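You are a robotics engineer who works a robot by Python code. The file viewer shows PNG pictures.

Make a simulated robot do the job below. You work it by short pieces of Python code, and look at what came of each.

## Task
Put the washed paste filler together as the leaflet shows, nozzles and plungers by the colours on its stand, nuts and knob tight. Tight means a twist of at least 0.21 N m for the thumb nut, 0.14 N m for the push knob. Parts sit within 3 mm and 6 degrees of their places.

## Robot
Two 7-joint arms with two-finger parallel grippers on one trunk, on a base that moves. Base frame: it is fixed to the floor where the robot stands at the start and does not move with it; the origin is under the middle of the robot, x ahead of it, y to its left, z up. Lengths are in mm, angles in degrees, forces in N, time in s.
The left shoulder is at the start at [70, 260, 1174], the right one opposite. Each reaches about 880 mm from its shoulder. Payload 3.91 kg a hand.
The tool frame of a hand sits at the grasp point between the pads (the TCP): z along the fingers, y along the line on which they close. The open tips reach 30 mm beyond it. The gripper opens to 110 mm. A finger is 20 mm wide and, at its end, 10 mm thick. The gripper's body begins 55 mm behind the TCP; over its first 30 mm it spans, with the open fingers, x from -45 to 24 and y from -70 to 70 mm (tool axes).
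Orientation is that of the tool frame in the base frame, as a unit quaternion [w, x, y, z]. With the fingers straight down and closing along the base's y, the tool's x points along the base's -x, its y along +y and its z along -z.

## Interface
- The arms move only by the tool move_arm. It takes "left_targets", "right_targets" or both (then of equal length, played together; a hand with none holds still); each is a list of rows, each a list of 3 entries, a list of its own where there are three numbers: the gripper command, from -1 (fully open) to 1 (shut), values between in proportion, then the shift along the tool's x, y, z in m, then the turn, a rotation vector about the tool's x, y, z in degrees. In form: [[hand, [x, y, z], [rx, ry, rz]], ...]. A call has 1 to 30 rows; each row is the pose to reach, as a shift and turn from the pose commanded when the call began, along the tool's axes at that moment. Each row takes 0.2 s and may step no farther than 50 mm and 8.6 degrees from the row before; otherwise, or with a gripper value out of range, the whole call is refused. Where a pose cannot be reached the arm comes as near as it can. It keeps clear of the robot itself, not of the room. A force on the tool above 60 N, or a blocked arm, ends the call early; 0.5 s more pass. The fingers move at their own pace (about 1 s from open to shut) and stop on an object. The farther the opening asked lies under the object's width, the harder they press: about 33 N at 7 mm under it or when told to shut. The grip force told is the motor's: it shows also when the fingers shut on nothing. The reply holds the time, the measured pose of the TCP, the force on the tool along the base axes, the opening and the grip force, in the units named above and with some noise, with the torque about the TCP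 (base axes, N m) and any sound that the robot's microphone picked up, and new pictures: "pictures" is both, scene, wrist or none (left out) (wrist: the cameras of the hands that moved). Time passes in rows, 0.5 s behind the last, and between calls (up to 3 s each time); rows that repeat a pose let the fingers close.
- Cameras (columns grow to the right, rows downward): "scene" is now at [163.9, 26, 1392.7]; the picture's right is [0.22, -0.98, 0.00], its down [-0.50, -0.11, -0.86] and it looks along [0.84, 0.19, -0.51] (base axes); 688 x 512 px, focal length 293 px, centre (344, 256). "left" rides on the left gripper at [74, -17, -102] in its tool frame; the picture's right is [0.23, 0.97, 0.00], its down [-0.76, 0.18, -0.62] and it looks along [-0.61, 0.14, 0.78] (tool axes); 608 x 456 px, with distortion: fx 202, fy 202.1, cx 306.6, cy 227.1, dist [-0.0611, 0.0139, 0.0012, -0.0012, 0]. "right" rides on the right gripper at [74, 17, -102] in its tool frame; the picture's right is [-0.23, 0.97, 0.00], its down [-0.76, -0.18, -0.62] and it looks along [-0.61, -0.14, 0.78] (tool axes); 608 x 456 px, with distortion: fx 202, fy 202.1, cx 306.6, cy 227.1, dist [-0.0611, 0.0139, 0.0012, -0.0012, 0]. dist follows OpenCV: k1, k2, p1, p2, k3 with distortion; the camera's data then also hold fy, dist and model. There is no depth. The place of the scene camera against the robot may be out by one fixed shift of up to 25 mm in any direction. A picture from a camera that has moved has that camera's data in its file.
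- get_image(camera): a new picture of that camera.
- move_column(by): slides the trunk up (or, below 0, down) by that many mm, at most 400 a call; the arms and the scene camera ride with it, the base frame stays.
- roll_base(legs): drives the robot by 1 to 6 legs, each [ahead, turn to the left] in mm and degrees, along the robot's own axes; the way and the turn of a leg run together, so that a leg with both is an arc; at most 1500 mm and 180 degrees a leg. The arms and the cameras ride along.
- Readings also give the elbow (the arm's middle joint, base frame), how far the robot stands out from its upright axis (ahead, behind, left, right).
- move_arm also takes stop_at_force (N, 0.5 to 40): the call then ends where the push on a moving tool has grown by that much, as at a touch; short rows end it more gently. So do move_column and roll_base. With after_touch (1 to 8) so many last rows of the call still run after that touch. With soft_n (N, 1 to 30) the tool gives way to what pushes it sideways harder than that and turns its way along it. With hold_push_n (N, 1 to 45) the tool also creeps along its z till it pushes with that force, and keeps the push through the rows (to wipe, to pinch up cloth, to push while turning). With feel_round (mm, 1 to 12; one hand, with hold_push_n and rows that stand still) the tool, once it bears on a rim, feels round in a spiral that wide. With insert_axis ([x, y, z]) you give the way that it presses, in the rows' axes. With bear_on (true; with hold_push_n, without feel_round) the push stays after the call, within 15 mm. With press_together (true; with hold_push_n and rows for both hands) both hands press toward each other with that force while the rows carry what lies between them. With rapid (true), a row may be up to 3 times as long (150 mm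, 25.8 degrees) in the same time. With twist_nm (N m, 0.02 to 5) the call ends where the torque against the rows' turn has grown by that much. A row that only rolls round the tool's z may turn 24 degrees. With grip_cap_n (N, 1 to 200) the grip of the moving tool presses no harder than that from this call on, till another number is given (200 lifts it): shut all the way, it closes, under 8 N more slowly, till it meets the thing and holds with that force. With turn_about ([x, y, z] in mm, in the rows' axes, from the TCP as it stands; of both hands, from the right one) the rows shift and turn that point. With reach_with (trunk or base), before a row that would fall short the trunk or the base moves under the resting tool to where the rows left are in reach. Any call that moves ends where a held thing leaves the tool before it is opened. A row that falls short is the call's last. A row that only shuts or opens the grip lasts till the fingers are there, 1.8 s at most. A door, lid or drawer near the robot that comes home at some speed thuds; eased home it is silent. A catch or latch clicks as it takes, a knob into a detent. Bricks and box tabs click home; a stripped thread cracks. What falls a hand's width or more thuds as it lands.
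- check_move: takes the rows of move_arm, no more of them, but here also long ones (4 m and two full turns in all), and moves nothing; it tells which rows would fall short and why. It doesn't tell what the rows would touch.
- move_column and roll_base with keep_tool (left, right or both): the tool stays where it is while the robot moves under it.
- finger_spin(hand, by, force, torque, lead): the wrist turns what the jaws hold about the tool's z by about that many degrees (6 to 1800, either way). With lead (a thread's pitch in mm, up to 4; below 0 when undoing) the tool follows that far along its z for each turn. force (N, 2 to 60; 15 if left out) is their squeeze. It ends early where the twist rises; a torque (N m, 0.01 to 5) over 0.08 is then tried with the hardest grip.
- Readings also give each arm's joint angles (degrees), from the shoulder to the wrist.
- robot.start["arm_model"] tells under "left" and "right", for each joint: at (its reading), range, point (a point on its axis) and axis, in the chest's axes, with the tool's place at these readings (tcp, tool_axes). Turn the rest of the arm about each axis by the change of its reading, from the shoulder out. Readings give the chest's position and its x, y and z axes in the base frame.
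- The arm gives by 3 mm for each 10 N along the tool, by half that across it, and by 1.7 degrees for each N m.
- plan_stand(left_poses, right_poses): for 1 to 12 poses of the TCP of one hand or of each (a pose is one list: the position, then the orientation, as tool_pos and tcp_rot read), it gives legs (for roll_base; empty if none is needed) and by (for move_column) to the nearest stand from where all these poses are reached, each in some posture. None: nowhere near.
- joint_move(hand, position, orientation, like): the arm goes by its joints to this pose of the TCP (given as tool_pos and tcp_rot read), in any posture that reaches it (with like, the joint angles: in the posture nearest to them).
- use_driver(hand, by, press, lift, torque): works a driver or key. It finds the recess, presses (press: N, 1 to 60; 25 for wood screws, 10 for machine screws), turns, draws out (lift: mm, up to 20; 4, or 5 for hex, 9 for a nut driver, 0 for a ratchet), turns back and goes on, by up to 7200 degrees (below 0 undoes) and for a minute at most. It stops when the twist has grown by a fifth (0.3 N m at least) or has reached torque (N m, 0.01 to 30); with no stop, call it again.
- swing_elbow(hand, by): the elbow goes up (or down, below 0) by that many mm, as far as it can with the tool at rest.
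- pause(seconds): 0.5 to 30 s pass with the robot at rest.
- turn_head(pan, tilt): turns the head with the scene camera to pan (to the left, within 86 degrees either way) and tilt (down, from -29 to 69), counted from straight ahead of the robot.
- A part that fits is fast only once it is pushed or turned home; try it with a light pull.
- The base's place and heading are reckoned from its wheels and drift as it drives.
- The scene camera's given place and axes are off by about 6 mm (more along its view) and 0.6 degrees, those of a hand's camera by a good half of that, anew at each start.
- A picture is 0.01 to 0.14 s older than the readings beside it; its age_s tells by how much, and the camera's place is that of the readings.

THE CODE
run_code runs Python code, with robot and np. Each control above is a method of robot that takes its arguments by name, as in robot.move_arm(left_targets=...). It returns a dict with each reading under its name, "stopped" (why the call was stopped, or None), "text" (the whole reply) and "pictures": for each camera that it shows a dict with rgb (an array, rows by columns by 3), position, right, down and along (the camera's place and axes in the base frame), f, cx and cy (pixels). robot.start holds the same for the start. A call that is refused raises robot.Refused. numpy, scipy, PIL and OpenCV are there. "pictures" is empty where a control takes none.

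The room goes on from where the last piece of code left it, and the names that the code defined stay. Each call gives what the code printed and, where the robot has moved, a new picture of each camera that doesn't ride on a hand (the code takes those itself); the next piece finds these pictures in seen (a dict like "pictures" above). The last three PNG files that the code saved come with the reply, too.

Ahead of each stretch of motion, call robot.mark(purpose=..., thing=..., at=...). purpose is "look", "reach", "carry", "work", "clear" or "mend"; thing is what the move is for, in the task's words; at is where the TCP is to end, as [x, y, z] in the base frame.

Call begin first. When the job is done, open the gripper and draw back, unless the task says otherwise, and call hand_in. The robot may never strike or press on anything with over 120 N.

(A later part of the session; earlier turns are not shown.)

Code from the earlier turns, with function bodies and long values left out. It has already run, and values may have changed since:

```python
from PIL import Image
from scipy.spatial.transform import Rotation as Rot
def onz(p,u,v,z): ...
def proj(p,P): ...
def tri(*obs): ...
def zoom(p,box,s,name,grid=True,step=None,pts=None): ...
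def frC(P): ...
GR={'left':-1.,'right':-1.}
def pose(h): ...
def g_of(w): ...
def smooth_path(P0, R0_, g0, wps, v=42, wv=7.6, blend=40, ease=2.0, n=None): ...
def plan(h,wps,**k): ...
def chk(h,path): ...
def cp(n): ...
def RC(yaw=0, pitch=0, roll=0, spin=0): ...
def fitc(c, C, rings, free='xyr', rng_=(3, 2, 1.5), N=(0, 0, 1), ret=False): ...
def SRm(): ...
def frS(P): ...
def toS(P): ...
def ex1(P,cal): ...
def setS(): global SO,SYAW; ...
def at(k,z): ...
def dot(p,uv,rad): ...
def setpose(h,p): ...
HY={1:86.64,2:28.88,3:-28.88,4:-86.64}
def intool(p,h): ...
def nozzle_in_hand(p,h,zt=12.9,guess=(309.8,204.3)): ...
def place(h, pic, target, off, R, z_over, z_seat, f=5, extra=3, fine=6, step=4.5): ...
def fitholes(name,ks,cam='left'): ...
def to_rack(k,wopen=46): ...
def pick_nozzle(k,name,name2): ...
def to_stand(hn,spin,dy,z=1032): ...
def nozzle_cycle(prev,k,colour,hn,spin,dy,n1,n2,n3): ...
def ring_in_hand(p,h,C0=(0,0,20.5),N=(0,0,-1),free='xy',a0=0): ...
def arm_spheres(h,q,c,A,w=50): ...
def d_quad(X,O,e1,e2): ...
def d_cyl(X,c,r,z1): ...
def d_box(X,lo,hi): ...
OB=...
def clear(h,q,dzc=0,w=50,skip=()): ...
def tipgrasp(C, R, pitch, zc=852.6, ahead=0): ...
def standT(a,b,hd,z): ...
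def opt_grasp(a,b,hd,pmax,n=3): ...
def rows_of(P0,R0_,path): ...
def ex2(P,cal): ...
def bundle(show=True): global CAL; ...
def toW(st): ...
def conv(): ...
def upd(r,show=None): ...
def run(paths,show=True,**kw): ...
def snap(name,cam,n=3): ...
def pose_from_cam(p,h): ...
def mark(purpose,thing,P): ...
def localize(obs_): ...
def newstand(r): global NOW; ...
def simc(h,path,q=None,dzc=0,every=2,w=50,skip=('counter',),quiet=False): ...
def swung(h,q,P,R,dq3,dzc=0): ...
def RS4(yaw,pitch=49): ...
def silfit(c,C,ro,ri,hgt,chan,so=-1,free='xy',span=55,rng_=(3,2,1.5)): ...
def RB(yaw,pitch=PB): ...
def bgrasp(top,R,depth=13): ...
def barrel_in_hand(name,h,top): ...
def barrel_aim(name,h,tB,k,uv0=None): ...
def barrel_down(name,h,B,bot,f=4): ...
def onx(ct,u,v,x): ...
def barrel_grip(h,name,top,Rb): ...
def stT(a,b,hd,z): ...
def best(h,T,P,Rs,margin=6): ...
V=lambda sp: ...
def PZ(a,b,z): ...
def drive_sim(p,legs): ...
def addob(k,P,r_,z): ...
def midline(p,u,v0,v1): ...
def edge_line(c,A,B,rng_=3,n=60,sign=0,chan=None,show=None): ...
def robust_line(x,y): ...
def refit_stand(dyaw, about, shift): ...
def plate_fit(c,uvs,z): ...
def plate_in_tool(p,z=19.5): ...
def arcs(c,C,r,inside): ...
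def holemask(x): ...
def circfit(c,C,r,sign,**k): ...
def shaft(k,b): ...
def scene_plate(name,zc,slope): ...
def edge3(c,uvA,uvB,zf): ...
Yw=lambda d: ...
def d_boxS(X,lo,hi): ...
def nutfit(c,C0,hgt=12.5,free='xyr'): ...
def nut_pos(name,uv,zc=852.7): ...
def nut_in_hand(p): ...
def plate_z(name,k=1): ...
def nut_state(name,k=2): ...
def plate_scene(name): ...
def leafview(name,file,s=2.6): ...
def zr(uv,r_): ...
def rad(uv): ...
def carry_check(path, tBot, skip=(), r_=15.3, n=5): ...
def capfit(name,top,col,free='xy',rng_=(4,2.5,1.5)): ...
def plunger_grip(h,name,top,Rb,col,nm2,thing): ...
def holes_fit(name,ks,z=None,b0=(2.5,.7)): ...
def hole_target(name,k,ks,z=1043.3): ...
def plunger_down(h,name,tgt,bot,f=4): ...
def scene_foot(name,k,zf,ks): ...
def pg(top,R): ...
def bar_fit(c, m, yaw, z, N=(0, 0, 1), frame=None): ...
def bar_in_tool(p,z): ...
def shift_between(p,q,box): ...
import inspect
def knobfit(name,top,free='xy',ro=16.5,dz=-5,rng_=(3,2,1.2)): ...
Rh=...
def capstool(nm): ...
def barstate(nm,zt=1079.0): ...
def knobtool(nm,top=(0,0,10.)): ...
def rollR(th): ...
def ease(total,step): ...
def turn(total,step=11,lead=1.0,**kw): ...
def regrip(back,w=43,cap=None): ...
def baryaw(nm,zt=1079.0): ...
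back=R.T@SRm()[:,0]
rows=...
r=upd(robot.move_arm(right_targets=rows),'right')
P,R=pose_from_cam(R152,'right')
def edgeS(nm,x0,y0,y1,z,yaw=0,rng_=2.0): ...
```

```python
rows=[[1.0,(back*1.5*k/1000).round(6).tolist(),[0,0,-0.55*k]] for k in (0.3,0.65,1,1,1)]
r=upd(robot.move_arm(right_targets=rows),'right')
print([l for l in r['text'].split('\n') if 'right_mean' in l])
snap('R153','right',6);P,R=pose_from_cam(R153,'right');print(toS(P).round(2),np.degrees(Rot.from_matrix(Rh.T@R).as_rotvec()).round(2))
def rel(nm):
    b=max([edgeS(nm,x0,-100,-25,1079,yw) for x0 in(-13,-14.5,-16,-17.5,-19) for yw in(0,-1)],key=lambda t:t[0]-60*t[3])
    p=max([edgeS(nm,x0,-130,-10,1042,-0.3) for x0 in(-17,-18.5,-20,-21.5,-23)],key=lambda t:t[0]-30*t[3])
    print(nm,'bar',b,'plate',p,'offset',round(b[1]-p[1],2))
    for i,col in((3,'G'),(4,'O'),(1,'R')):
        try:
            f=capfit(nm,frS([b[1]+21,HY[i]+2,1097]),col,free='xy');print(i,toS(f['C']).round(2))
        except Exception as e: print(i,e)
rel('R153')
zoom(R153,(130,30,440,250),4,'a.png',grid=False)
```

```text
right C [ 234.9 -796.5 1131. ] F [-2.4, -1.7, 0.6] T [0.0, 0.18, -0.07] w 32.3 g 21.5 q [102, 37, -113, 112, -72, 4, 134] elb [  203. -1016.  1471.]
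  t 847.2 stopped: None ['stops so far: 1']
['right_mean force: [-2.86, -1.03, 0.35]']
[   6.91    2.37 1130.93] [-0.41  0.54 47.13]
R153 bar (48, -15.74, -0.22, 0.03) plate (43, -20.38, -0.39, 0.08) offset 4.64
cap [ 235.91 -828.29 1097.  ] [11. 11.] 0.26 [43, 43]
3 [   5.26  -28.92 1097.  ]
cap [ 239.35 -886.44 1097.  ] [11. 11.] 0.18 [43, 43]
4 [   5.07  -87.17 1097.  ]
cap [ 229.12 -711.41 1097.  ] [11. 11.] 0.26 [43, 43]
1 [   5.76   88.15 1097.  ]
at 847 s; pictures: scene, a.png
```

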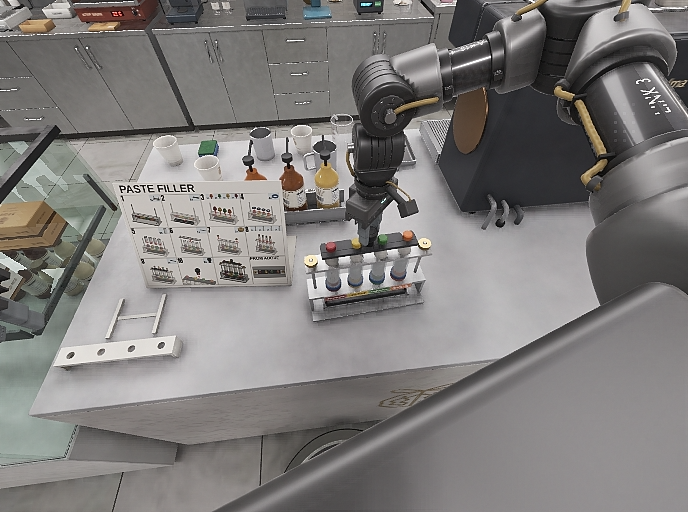

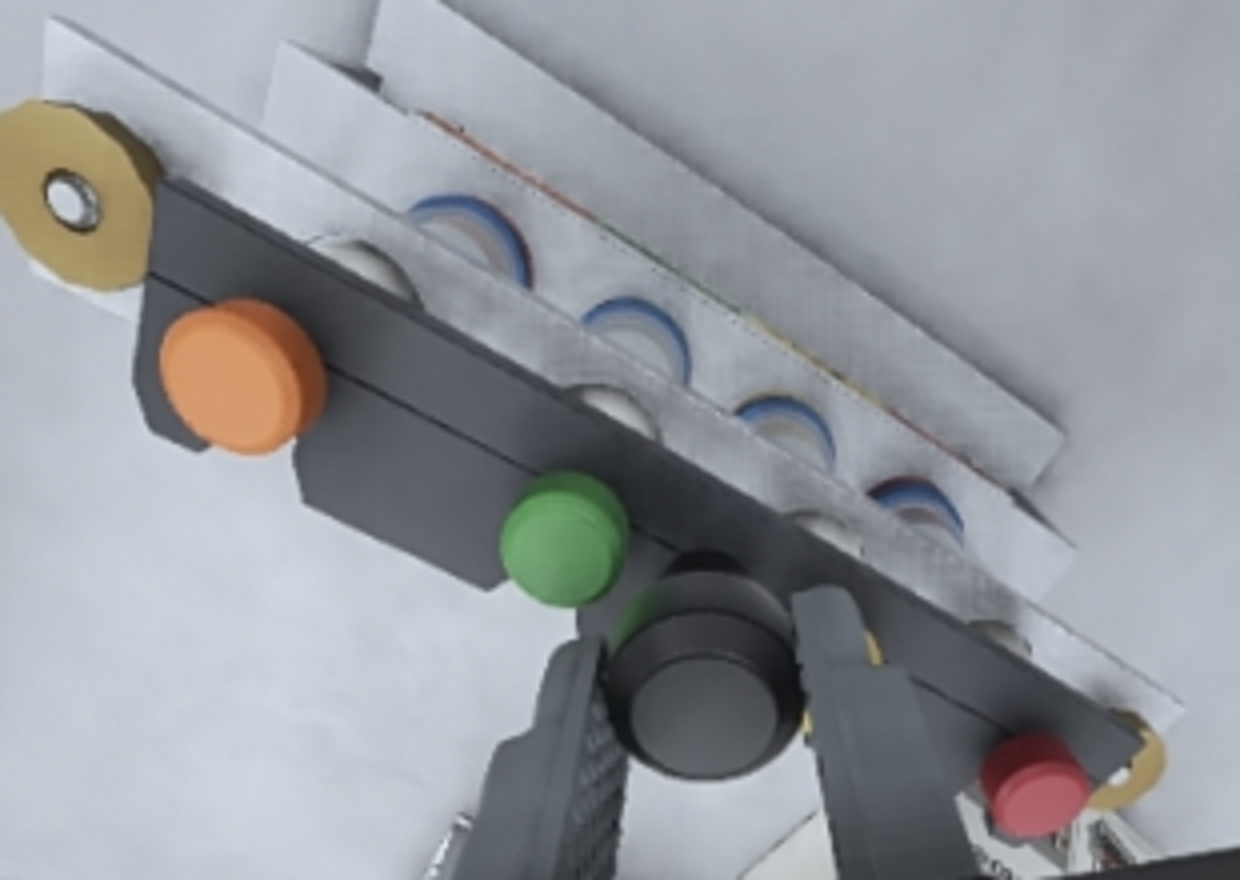

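```python
P,R=setpose('right',R153)
addob('knob',frS([4,2.7,0]),17.2,1121)
g2=g_of(54)
Pup=P+[0,0,75]
Pend=frC([110,-930,1225]);Rend=RC(spin=60,pitch=8)
p1=smooth_path(P,R,g2,[(Pup,R,g2)],v=30)
p2=smooth_path(Pup,R,g2,[(Pend,Rend,g2)],v=40)
print(chk('right',p1+p2),simc('right',p1+p2,w=54,every=1))
mark('clear','push knob',Pend)
r=upd(robot.move_arm(right_targets=[[g2,[0,0,0],[0,0,0]]]*2),'right');GR['right']=g2
snap('R154','right',6);rel('R154')
if abs(r['right_gripper_width']-54)<3:
    P,R=setpose('right',R154)
    r=run({'right':smooth_path(P,R,g2,[(P+[0,0,75],R,g2)],v=30)})
    snap('R155','right',6);snap('S155','scene',6)
    zoom(R155,(170,30,420,230),5,'a.png',grid=False)
    zoom(S155,(295,190,445,330),7,'c.png',grid=False)
```

```text
0 [ 236. -797. 1137.] err 0.0 [ 102.   37. -113.  112.  -72.    4.  134.] elb [  200. -1016.  1475.] [(3, 'knob', 'finger'), (14, 'pY', 'finger')]
1 [ 236. -797. 1156.] err 0.0 [ 104.   37. -112.  112.  -73.    6.  135.] elb [  197. -1018.  1487.] [(13, 'knob', 'finger'), (32, 'pY', 'finger')]
2 [ 236. -797. 1181.] err 0.0 [ 107.   37. -111.  113.  -75.    9.  135.] elb [  193. -1021.  1503.] [(36, 'knob', 'finger'), (57, 'pY', 'finger')]
3 [ 236. -797. 1200.] err 0.0 [ 109.   37. -111.  114.  -76.   11.  136.] elb [  190. -1022.  1515.] [(54, 'knob', 'finger'), (76, 'pY', 'finger')]
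4 [ 236. -797. 1206.] err 0.0 [ 110.   37. -110.  114.  -77.   12.  136.] elb [  188. -1023.  1519.] [(60, 'knob', 'finger'), (82, 'pY', 'finger')]
5 [ 229. -804. 1207.] err 0.0 [ 111.   38. -110.  116.  -77.   11.  136.] elb [  186. -1030.  1520.] [(61, 'knob', 'finger'), (84, 'pG', 'finger')]
6 [ 210. -824. 1210.] err 0.0 [ 112.   42. -110.  123.  -77.   10.  137.] elb [  177. -1052.  1522.] [(68, 'knob', 'finger'), (87, 'pG', 'finger')]
7 [ 185. -850. 1214.] err 0.0 [ 114.   46. -110.  131.  -78.    8.  139.] elb [  164. -1080.  1524.] [(87, 'knob', 'finger'), (92, 'pO', 'finger')]
8 [ 160. -877. 1217.] err 0.0 [ 116.   51. -110.  140.  -79.    6.  140.] elb [  148. -1107.  1525.] [(101, 'pO', 'finger'), (113, 'knob', 'finger')]
9 [ 135. -903. 1221.] err 12.1 [ 139.   44. -146.  143.  -56.    3.  134.] elb [  107. -1096.  1617.] [(113, 'pO', 'finger'), (135, 'pG', 'finger')]
10 [ 116. -923. 1224.] err 32.3 [ 141.   50. -146.  143.  -59.    5.  128.] elb [   93. -1127.  1604.] [(121, 'pO', 'finger'), (149, 'nutR', 'finger')]
11 [ 110. -930. 1225.] err 38.8 [ 142.   52. -146.  143.  -61.    5.  125.] elb [   87. -1138.  1598.] [(125, 'pO', 'finger'), (150, 'nutR', 'finger')]
right hand would fall short: row 10, 11, 12 (row 10: joint 3, 4 at its end (1 is at the shoulder); short by 11.0 mm and 1.0 degrees; the last pose is in reach with the trunk moved by -150.0 mm; with reach_with the robot looks for a place from which the rows are in reach) (array([ 141.93,   51.84, -146.  ,  143.  ,  -60.52,    5.24,  125.47]), np.float64(38.8), (3, 'knob', 'finger'))
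right C [ 237.9 -797.9 1131.9] F [-0.3, 0.4, 0.6] T [0.01, -0.01, -0.02] w 54.5 g 0.1 q [102, 37, -113, 111, -72, 4, 134] elb [  203. -1016.  1471.]
  t 848.2 stopped: None ['stops so far: 1']
R154 bar (50, -15.9, -0.5, 0.05) plate (41, -19.13, -0.27, 0.07) offset 3.23
cap [ 235.4  -827.78 1097.  ] [11. 11.] 0.3 [43, 43]
3 [   4.78  -28.38 1097.  ]
cap [ 239.17 -886.47 1097.  ] [11. 11.] 0.08 [43, 43]
4 [   4.89  -87.19 1097.  ]
cap [ 230.15 -710.19 1097.  ] [11. 11.] 0.09 [19, 19]
1 [   6.87   89.31 1097.  ]
right C [ 237.6 -796.6 1204.2] F [-0.3, 0.3, 0.7] T [0.01, -0.01, 0.0] w 54.5 g 0.0 q [114, 36, -117, 114, -71, 13, 136] elb [  185. -1018.  1538.]
  t 849.7 stopped: None ['stops so far: 1']
at 850 s; pictures: scene, a.png, c.png
```

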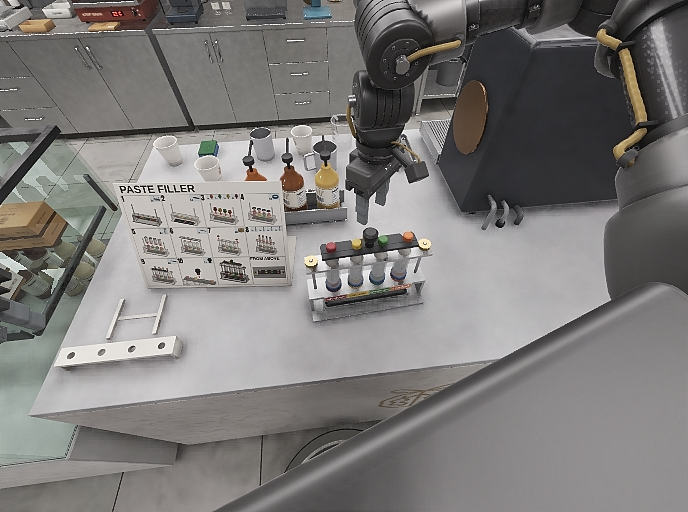

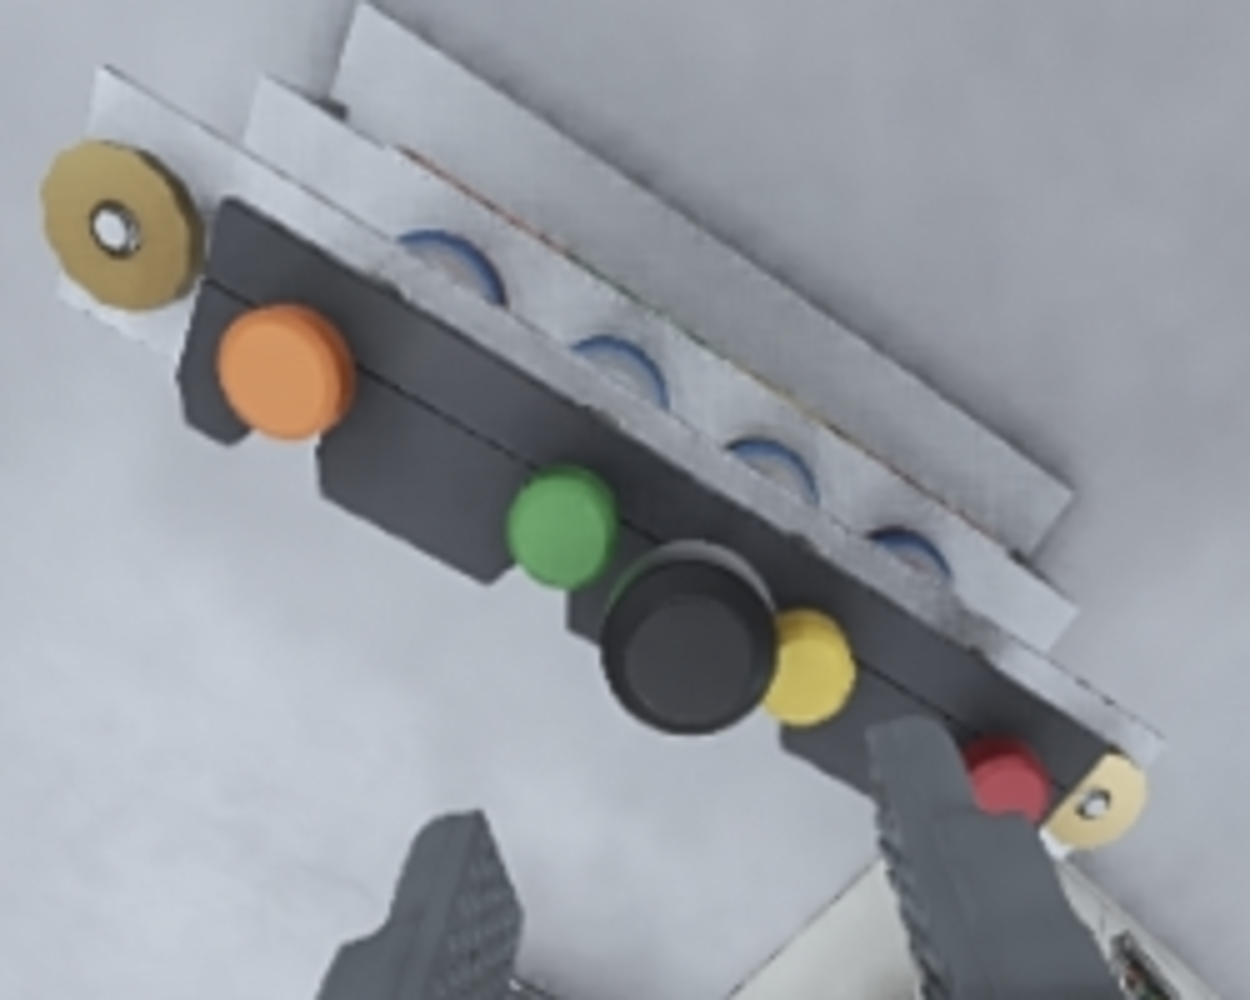

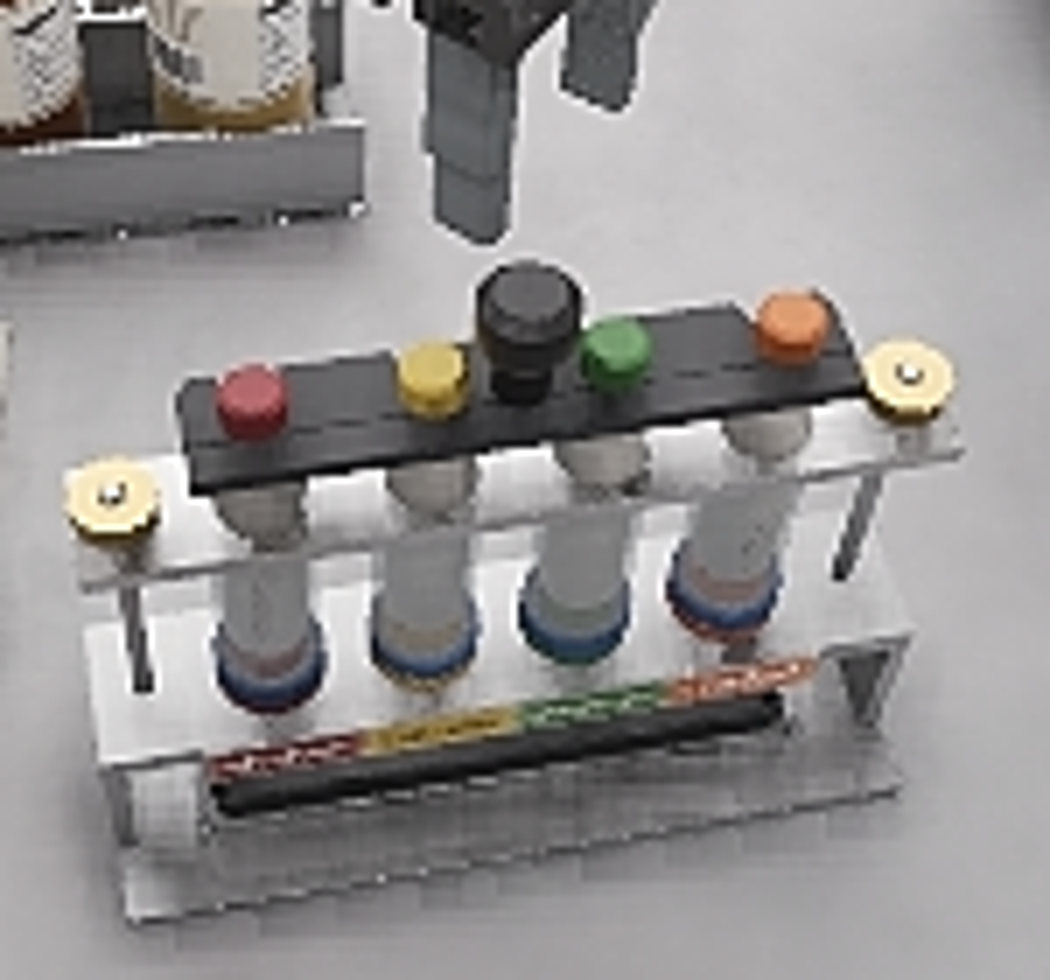

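```python
c=cp('R155')
def uvz(x,y): return (170+x/5-0.5,30+y/5-0.5)
pR_=toS(onz(c,*uvz(113,230),1060));pL_=toS(onz(c,*uvz(1096,805),1060))
print('posts at z1060',pR_.round(1),pL_.round(1),np.linalg.norm(pR_-pL_).round(1))
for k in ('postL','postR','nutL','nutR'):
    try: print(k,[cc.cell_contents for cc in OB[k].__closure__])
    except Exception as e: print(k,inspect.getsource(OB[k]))
def lineoff(X):
    t=(X[1]-pR_[1])/(pL_[1]-pR_[1]);return round(X[0]-(pR_[0]+t*(pL_[0]-pR_[0])),2),round(X[1]-(pR_[1]+pL_[1])/2,2)
for i,col in((1,'R'),(2,'Y'),(3,'G'),(4,'O')):
    f=capfit('R155',frS([5,HY[i]+1,1096.5]),col,free='xy');print(i,lineoff(toS(f['C'])),HY[i])
f=fitc(c,frS([5,2,1120.5]),[dict(r=11.7,chan=[1,1,1],sign=0)],free='xy',rng_=(3,2,1));print('knob top',lineoff(toS(f['C'])),f['mad'])
b=max([edgeS('R155',x0,-100,-25,1079,yw) for x0 in(-13,-14.5,-16,-17.5,-19) for yw in(0,-1)],key=lambda t:t[0]-60*t[3]);print('bar front',b,lineoff(np.array([b[1]+20,0,0])))
print('post line yaw',np.degrees(np.arctan2(-(pL_[0]-pR_[0]),pL_[1]-pR_[1])).round(2))
# knob height over the caps, by stereo of the two pictures
f4=fitc(cp('R154'),frS([6,2,1121.5]),[dict(r=11.7,chan=[1,1,1],sign=0)],free='xy',rng_=(3,2,1))
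print('knob top stereo',toS(tri((cp('R154'),*f4['uv']),(c,*f['uv']))[0]).round(1))
for Pe,Re in ((frC([150,-1000,1190]),RC(spin=55,pitch=15)),(frC([130,-1020,1150]),RC(spin=55,pitch=15)),(frC([150,-960,1200]),RC(spin=50,pitch=25))):
    pp=plan('right',[(Pe,Re,g_of(70))],v=40);print(chk('right',pp),simc('right',pp,w=70,quiet=True))
```

```text
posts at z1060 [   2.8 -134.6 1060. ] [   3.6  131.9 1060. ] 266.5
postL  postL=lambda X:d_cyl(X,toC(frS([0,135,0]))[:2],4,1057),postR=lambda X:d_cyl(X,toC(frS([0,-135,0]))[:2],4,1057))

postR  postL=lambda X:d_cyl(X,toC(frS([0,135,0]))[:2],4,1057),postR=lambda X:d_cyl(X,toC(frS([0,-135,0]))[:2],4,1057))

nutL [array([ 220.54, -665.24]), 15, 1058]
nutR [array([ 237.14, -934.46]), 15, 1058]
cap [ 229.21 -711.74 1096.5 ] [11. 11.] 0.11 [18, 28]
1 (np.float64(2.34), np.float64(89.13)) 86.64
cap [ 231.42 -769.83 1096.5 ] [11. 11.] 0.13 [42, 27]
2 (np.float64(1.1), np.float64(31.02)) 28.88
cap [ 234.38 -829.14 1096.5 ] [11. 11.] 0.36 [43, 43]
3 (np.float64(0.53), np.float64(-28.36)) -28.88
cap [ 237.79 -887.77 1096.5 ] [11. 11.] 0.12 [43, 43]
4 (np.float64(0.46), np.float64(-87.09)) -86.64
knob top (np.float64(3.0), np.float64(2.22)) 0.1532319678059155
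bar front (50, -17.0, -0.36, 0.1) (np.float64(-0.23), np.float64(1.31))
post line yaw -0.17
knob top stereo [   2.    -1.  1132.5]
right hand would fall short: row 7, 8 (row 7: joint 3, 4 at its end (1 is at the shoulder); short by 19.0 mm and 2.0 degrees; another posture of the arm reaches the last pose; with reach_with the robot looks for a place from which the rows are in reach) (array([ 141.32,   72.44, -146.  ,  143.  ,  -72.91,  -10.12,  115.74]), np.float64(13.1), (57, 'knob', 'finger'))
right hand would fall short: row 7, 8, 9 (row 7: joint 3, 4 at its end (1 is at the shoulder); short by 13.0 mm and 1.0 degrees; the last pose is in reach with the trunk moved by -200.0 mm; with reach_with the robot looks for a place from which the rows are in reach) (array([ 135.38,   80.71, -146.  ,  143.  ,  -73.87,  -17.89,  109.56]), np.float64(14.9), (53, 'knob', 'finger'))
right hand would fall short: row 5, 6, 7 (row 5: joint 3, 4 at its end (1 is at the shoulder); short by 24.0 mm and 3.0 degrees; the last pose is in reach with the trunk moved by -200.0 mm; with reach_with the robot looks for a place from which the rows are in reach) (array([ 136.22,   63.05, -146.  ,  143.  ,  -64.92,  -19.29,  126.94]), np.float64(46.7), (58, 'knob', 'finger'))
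at 850 s; pictures: scene
```

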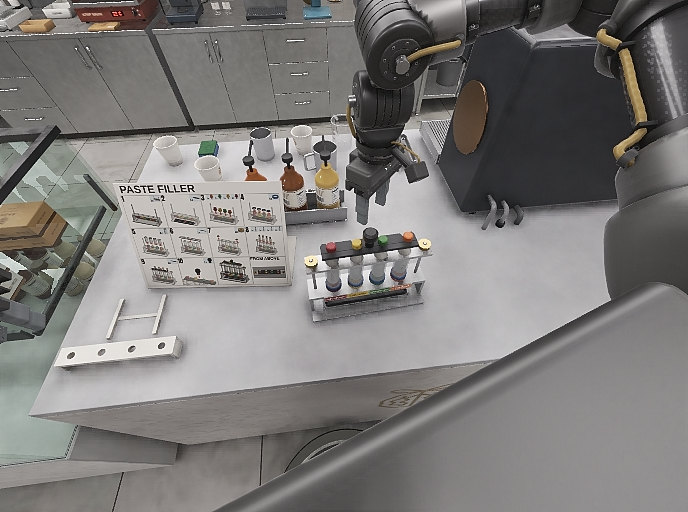

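```python
pR_=toS(onz(c,*uvz(113,230),1057));pL_=toS(onz(c,*uvz(1096,805),1057));print(np.linalg.norm(pR_-pL_).round(1))
for nm,xy in (('right end',(207,278)),('right end',(182,368)),('left end',(1095,768)),('left end',(1060,808)),('spine line R',(420,402)),('spine line L',(905,692)),('tooth tip',(400,540))):
    print(nm,lineoff(toS(onz(c,*uvz(*xy),1080.2))))
f=fitc(c,frS([5,2,1122.3]),[dict(r=17.15,dz=-5,chan=[1,1,1],sign=1,ang=np.arange(-100,101,5.)+np.degrees(np.arctan2(*(frS([5,2,0])-np.array(c['position']))[1::-1])))],free='xy',rng_=(3,2,1));print('knob band',lineoff(toS(f['C'])),f['mad'])
for Pe,Re in ((frC([215,-1000,1190]),RC(spin=55,pitch=0)),(frC([190,-1010,1180]),RC(spin=55,pitch=-5)),(frC([120,-700,1230]),RC(spin=70,pitch=0)),(frC([90,-680,1230]),RC(spin=70,pitch=0))):
    pp=plan('right',[(Pe,Re,g_of(70))],v=40);print(chk('right',pp),simc('right',pp,w=70,quiet=True),clear('right',simc('right',pp,w=70,quiet=True)[0],0,70,('counter',))[:3])
```

```text
269.7
right end (np.float64(-6.3), np.float64(-108.12))
right end (np.float64(11.31), np.float64(-108.63))
left end (np.float64(-13.14), np.float64(111.57))
left end (np.float64(-0.08), np.float64(111.65))
spine line R (np.float64(-5.79), np.float64(-64.57))
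spine line L (np.float64(-4.77), np.float64(57.81))
tooth tip (np.float64(21.71), np.float64(-58.61))
knob band (np.float64(1.0), np.float64(1.78)) 0.05108186852999546
every row is in reach (array([ 122.73,   67.17, -126.11,  120.88,  -79.08,    7.59,  102.57]), np.float64(0.0), (56, 'knob', 'finger')) [(109, 'pO', 'finger'), (118, 'nutR', 'finger'), (124, 'postR', 'finger')]
every row is in reach (array([ 122.12,   68.9 , -126.92,  121.92,  -80.58,   10.51,  101.74]), np.float64(0.0), (56, 'knob', 'finger')) [(124, 'nutR', 'finger'), (124, 'pO', 'finger'), (131, 'postR', 'finger')]
every row is in reach (array([ 116.4 ,   20.33, -108.2 ,  129.59,  -67.73,   13.68,  145.03]), np.float64(0.0), (61, 'knob', 'finger')) [(117, 'pR', 'finger'), (122, 'knob', 'finger'), (129, 'pY', 'finger')]
every row is in reach (array([ 116.34,   15.5 , -105.96,  131.89,  -66.76,   13.28,  152.58]), np.float64(0.0), (61, 'knob', 'finger')) [(134, 'pR', 'finger'), (149, 'knob', 'finger'), (152, 'pY', 'finger')]
at 850 s; pictures: scene
```

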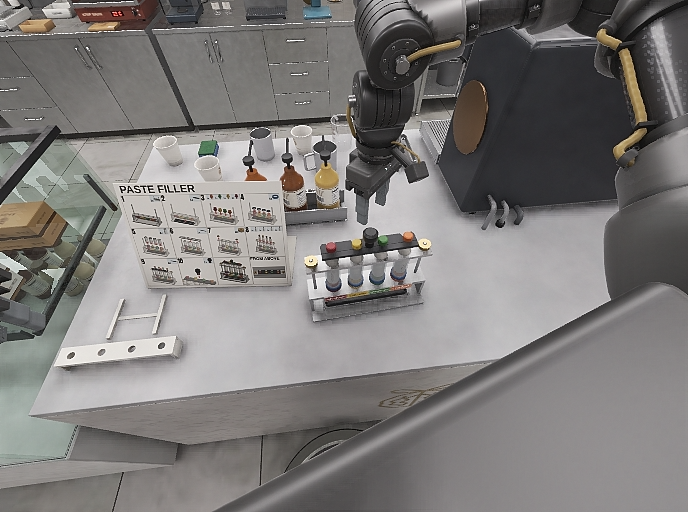

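```python
Pe=frC([200,-1020,1205]);Re=RC(spin=55,pitch=-3)
pp=plan('right',[(Pe,Re,-1.0)],v=40);t=chk('right',pp);sc=simc('right',pp,w=110,quiet=True);print(t,sc)
PL,RL=pose('left')
if t.startswith('every') and sc[2][0]>35:
    mark('clear','paste filler',Pe)
    r=run({'right':pp,'left':[(PL,RL,-1.0)]*len(pp)})
snap('S156','scene',8);snap('R156','right',4);snap('L156','left',4)
zoom(S156,(285,200,445,335),8,'a.png',grid=False)
Image.fromarray(S156['rgb'].astype(np.uint8)).resize((1376,1024),Image.BICUBIC).save('b.png')
Image.fromarray(R156['rgb'].astype(np.uint8)).resize((1216,912),Image.BICUBIC).save('c.png')
```

```text
every row is in reach (array([ 127.79,   69.66, -128.27,  120.95,  -83.  ,   12.09,   99.51]), np.float64(0.0), (64, 'knob', 'finger'))
left C [  27.3 -295.7 1261.8] F [0.4, -0.8, 0.0] T [-0.01, -0.01, 0.01] w 110.0 g 0.0 q [126, 42, -116, 135, -71, 9, -1] elb [-143. -121. 1584.]
right C [  201.3 -1020.6  1207.2] F [0.5, -0.3, 0.6] T [0.01, 0.04, 0.0] w 108.0 g 0.0 q [129, 69, -129, 121, -83, 13, 99] elb [   68. -1205.  1499.]
  t 851.8 stopped: None ['stops so far: 1']
at 852 s; pictures: scene, a.png, b.png, c.png
```

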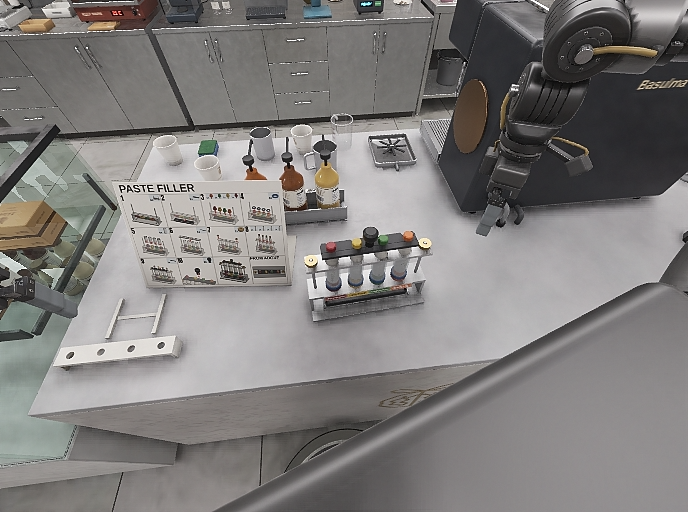

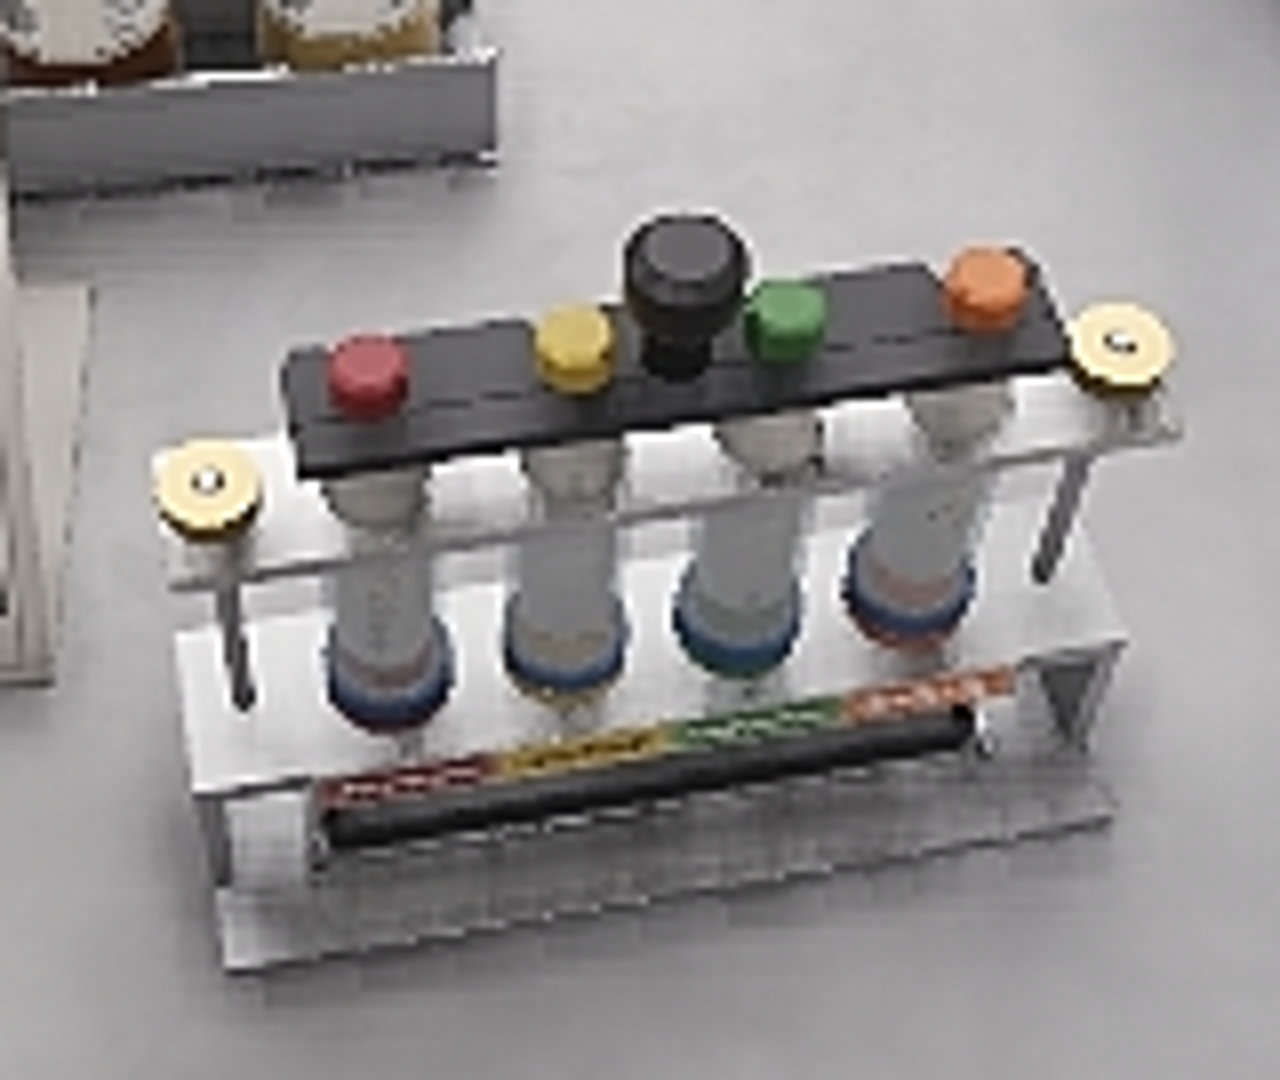

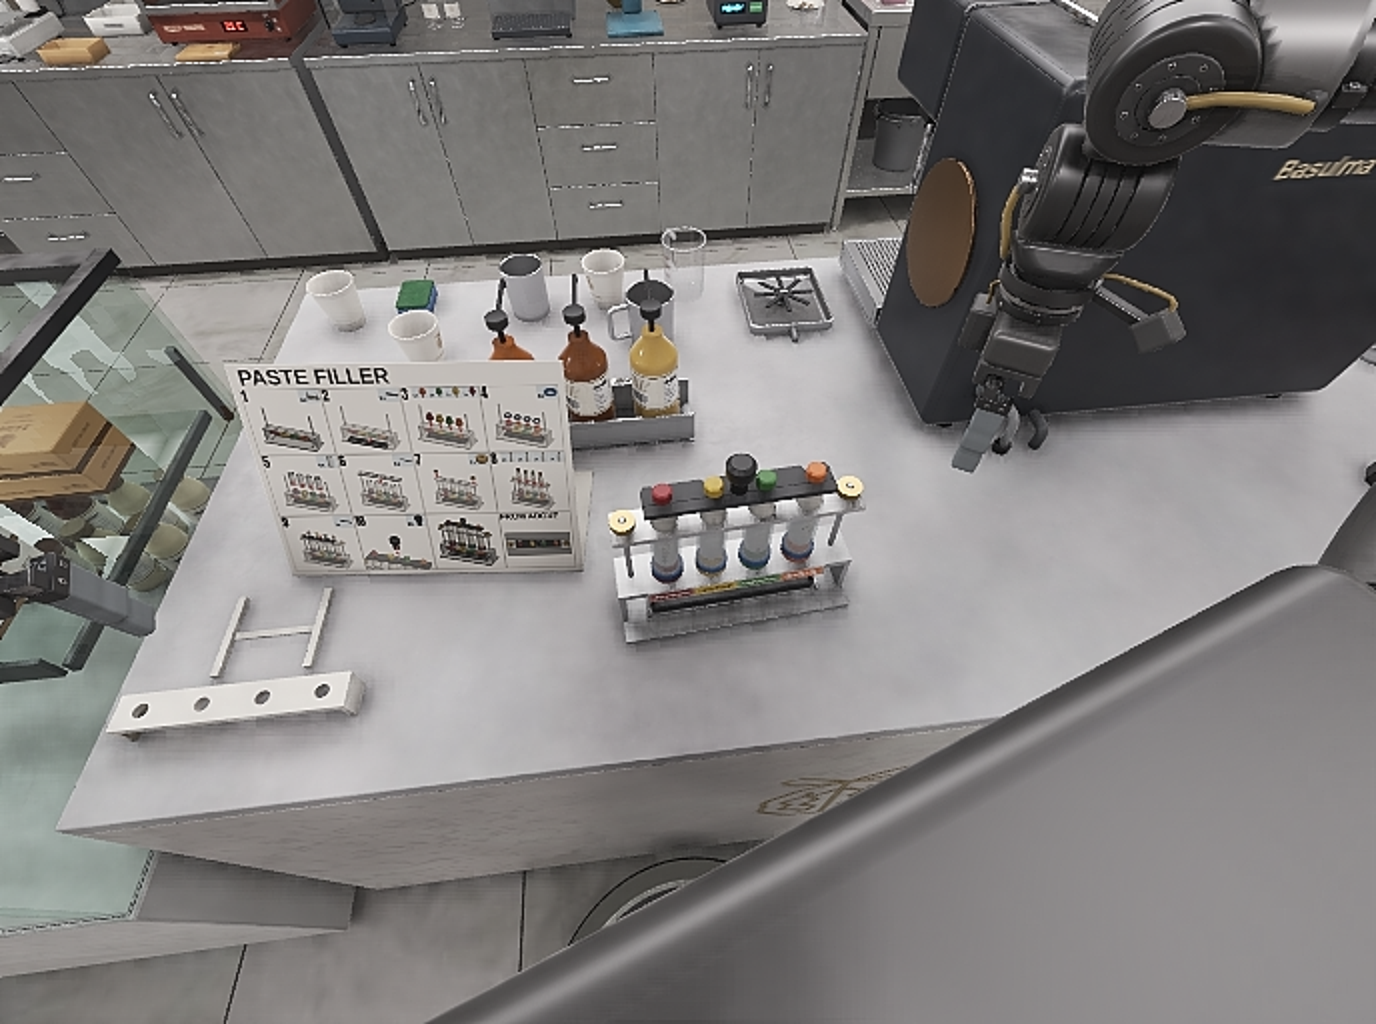

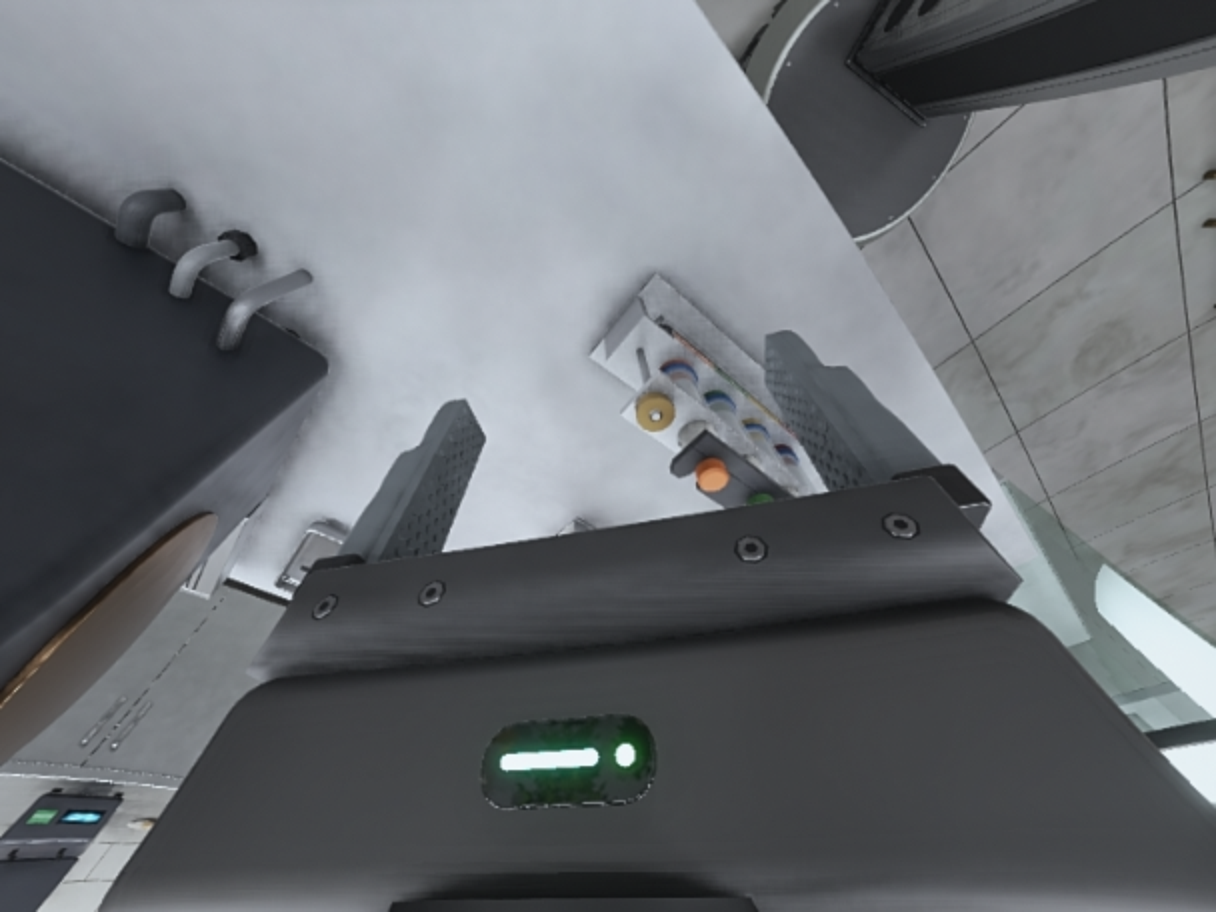

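Request:
hand_in()

```text
Handed in.
```

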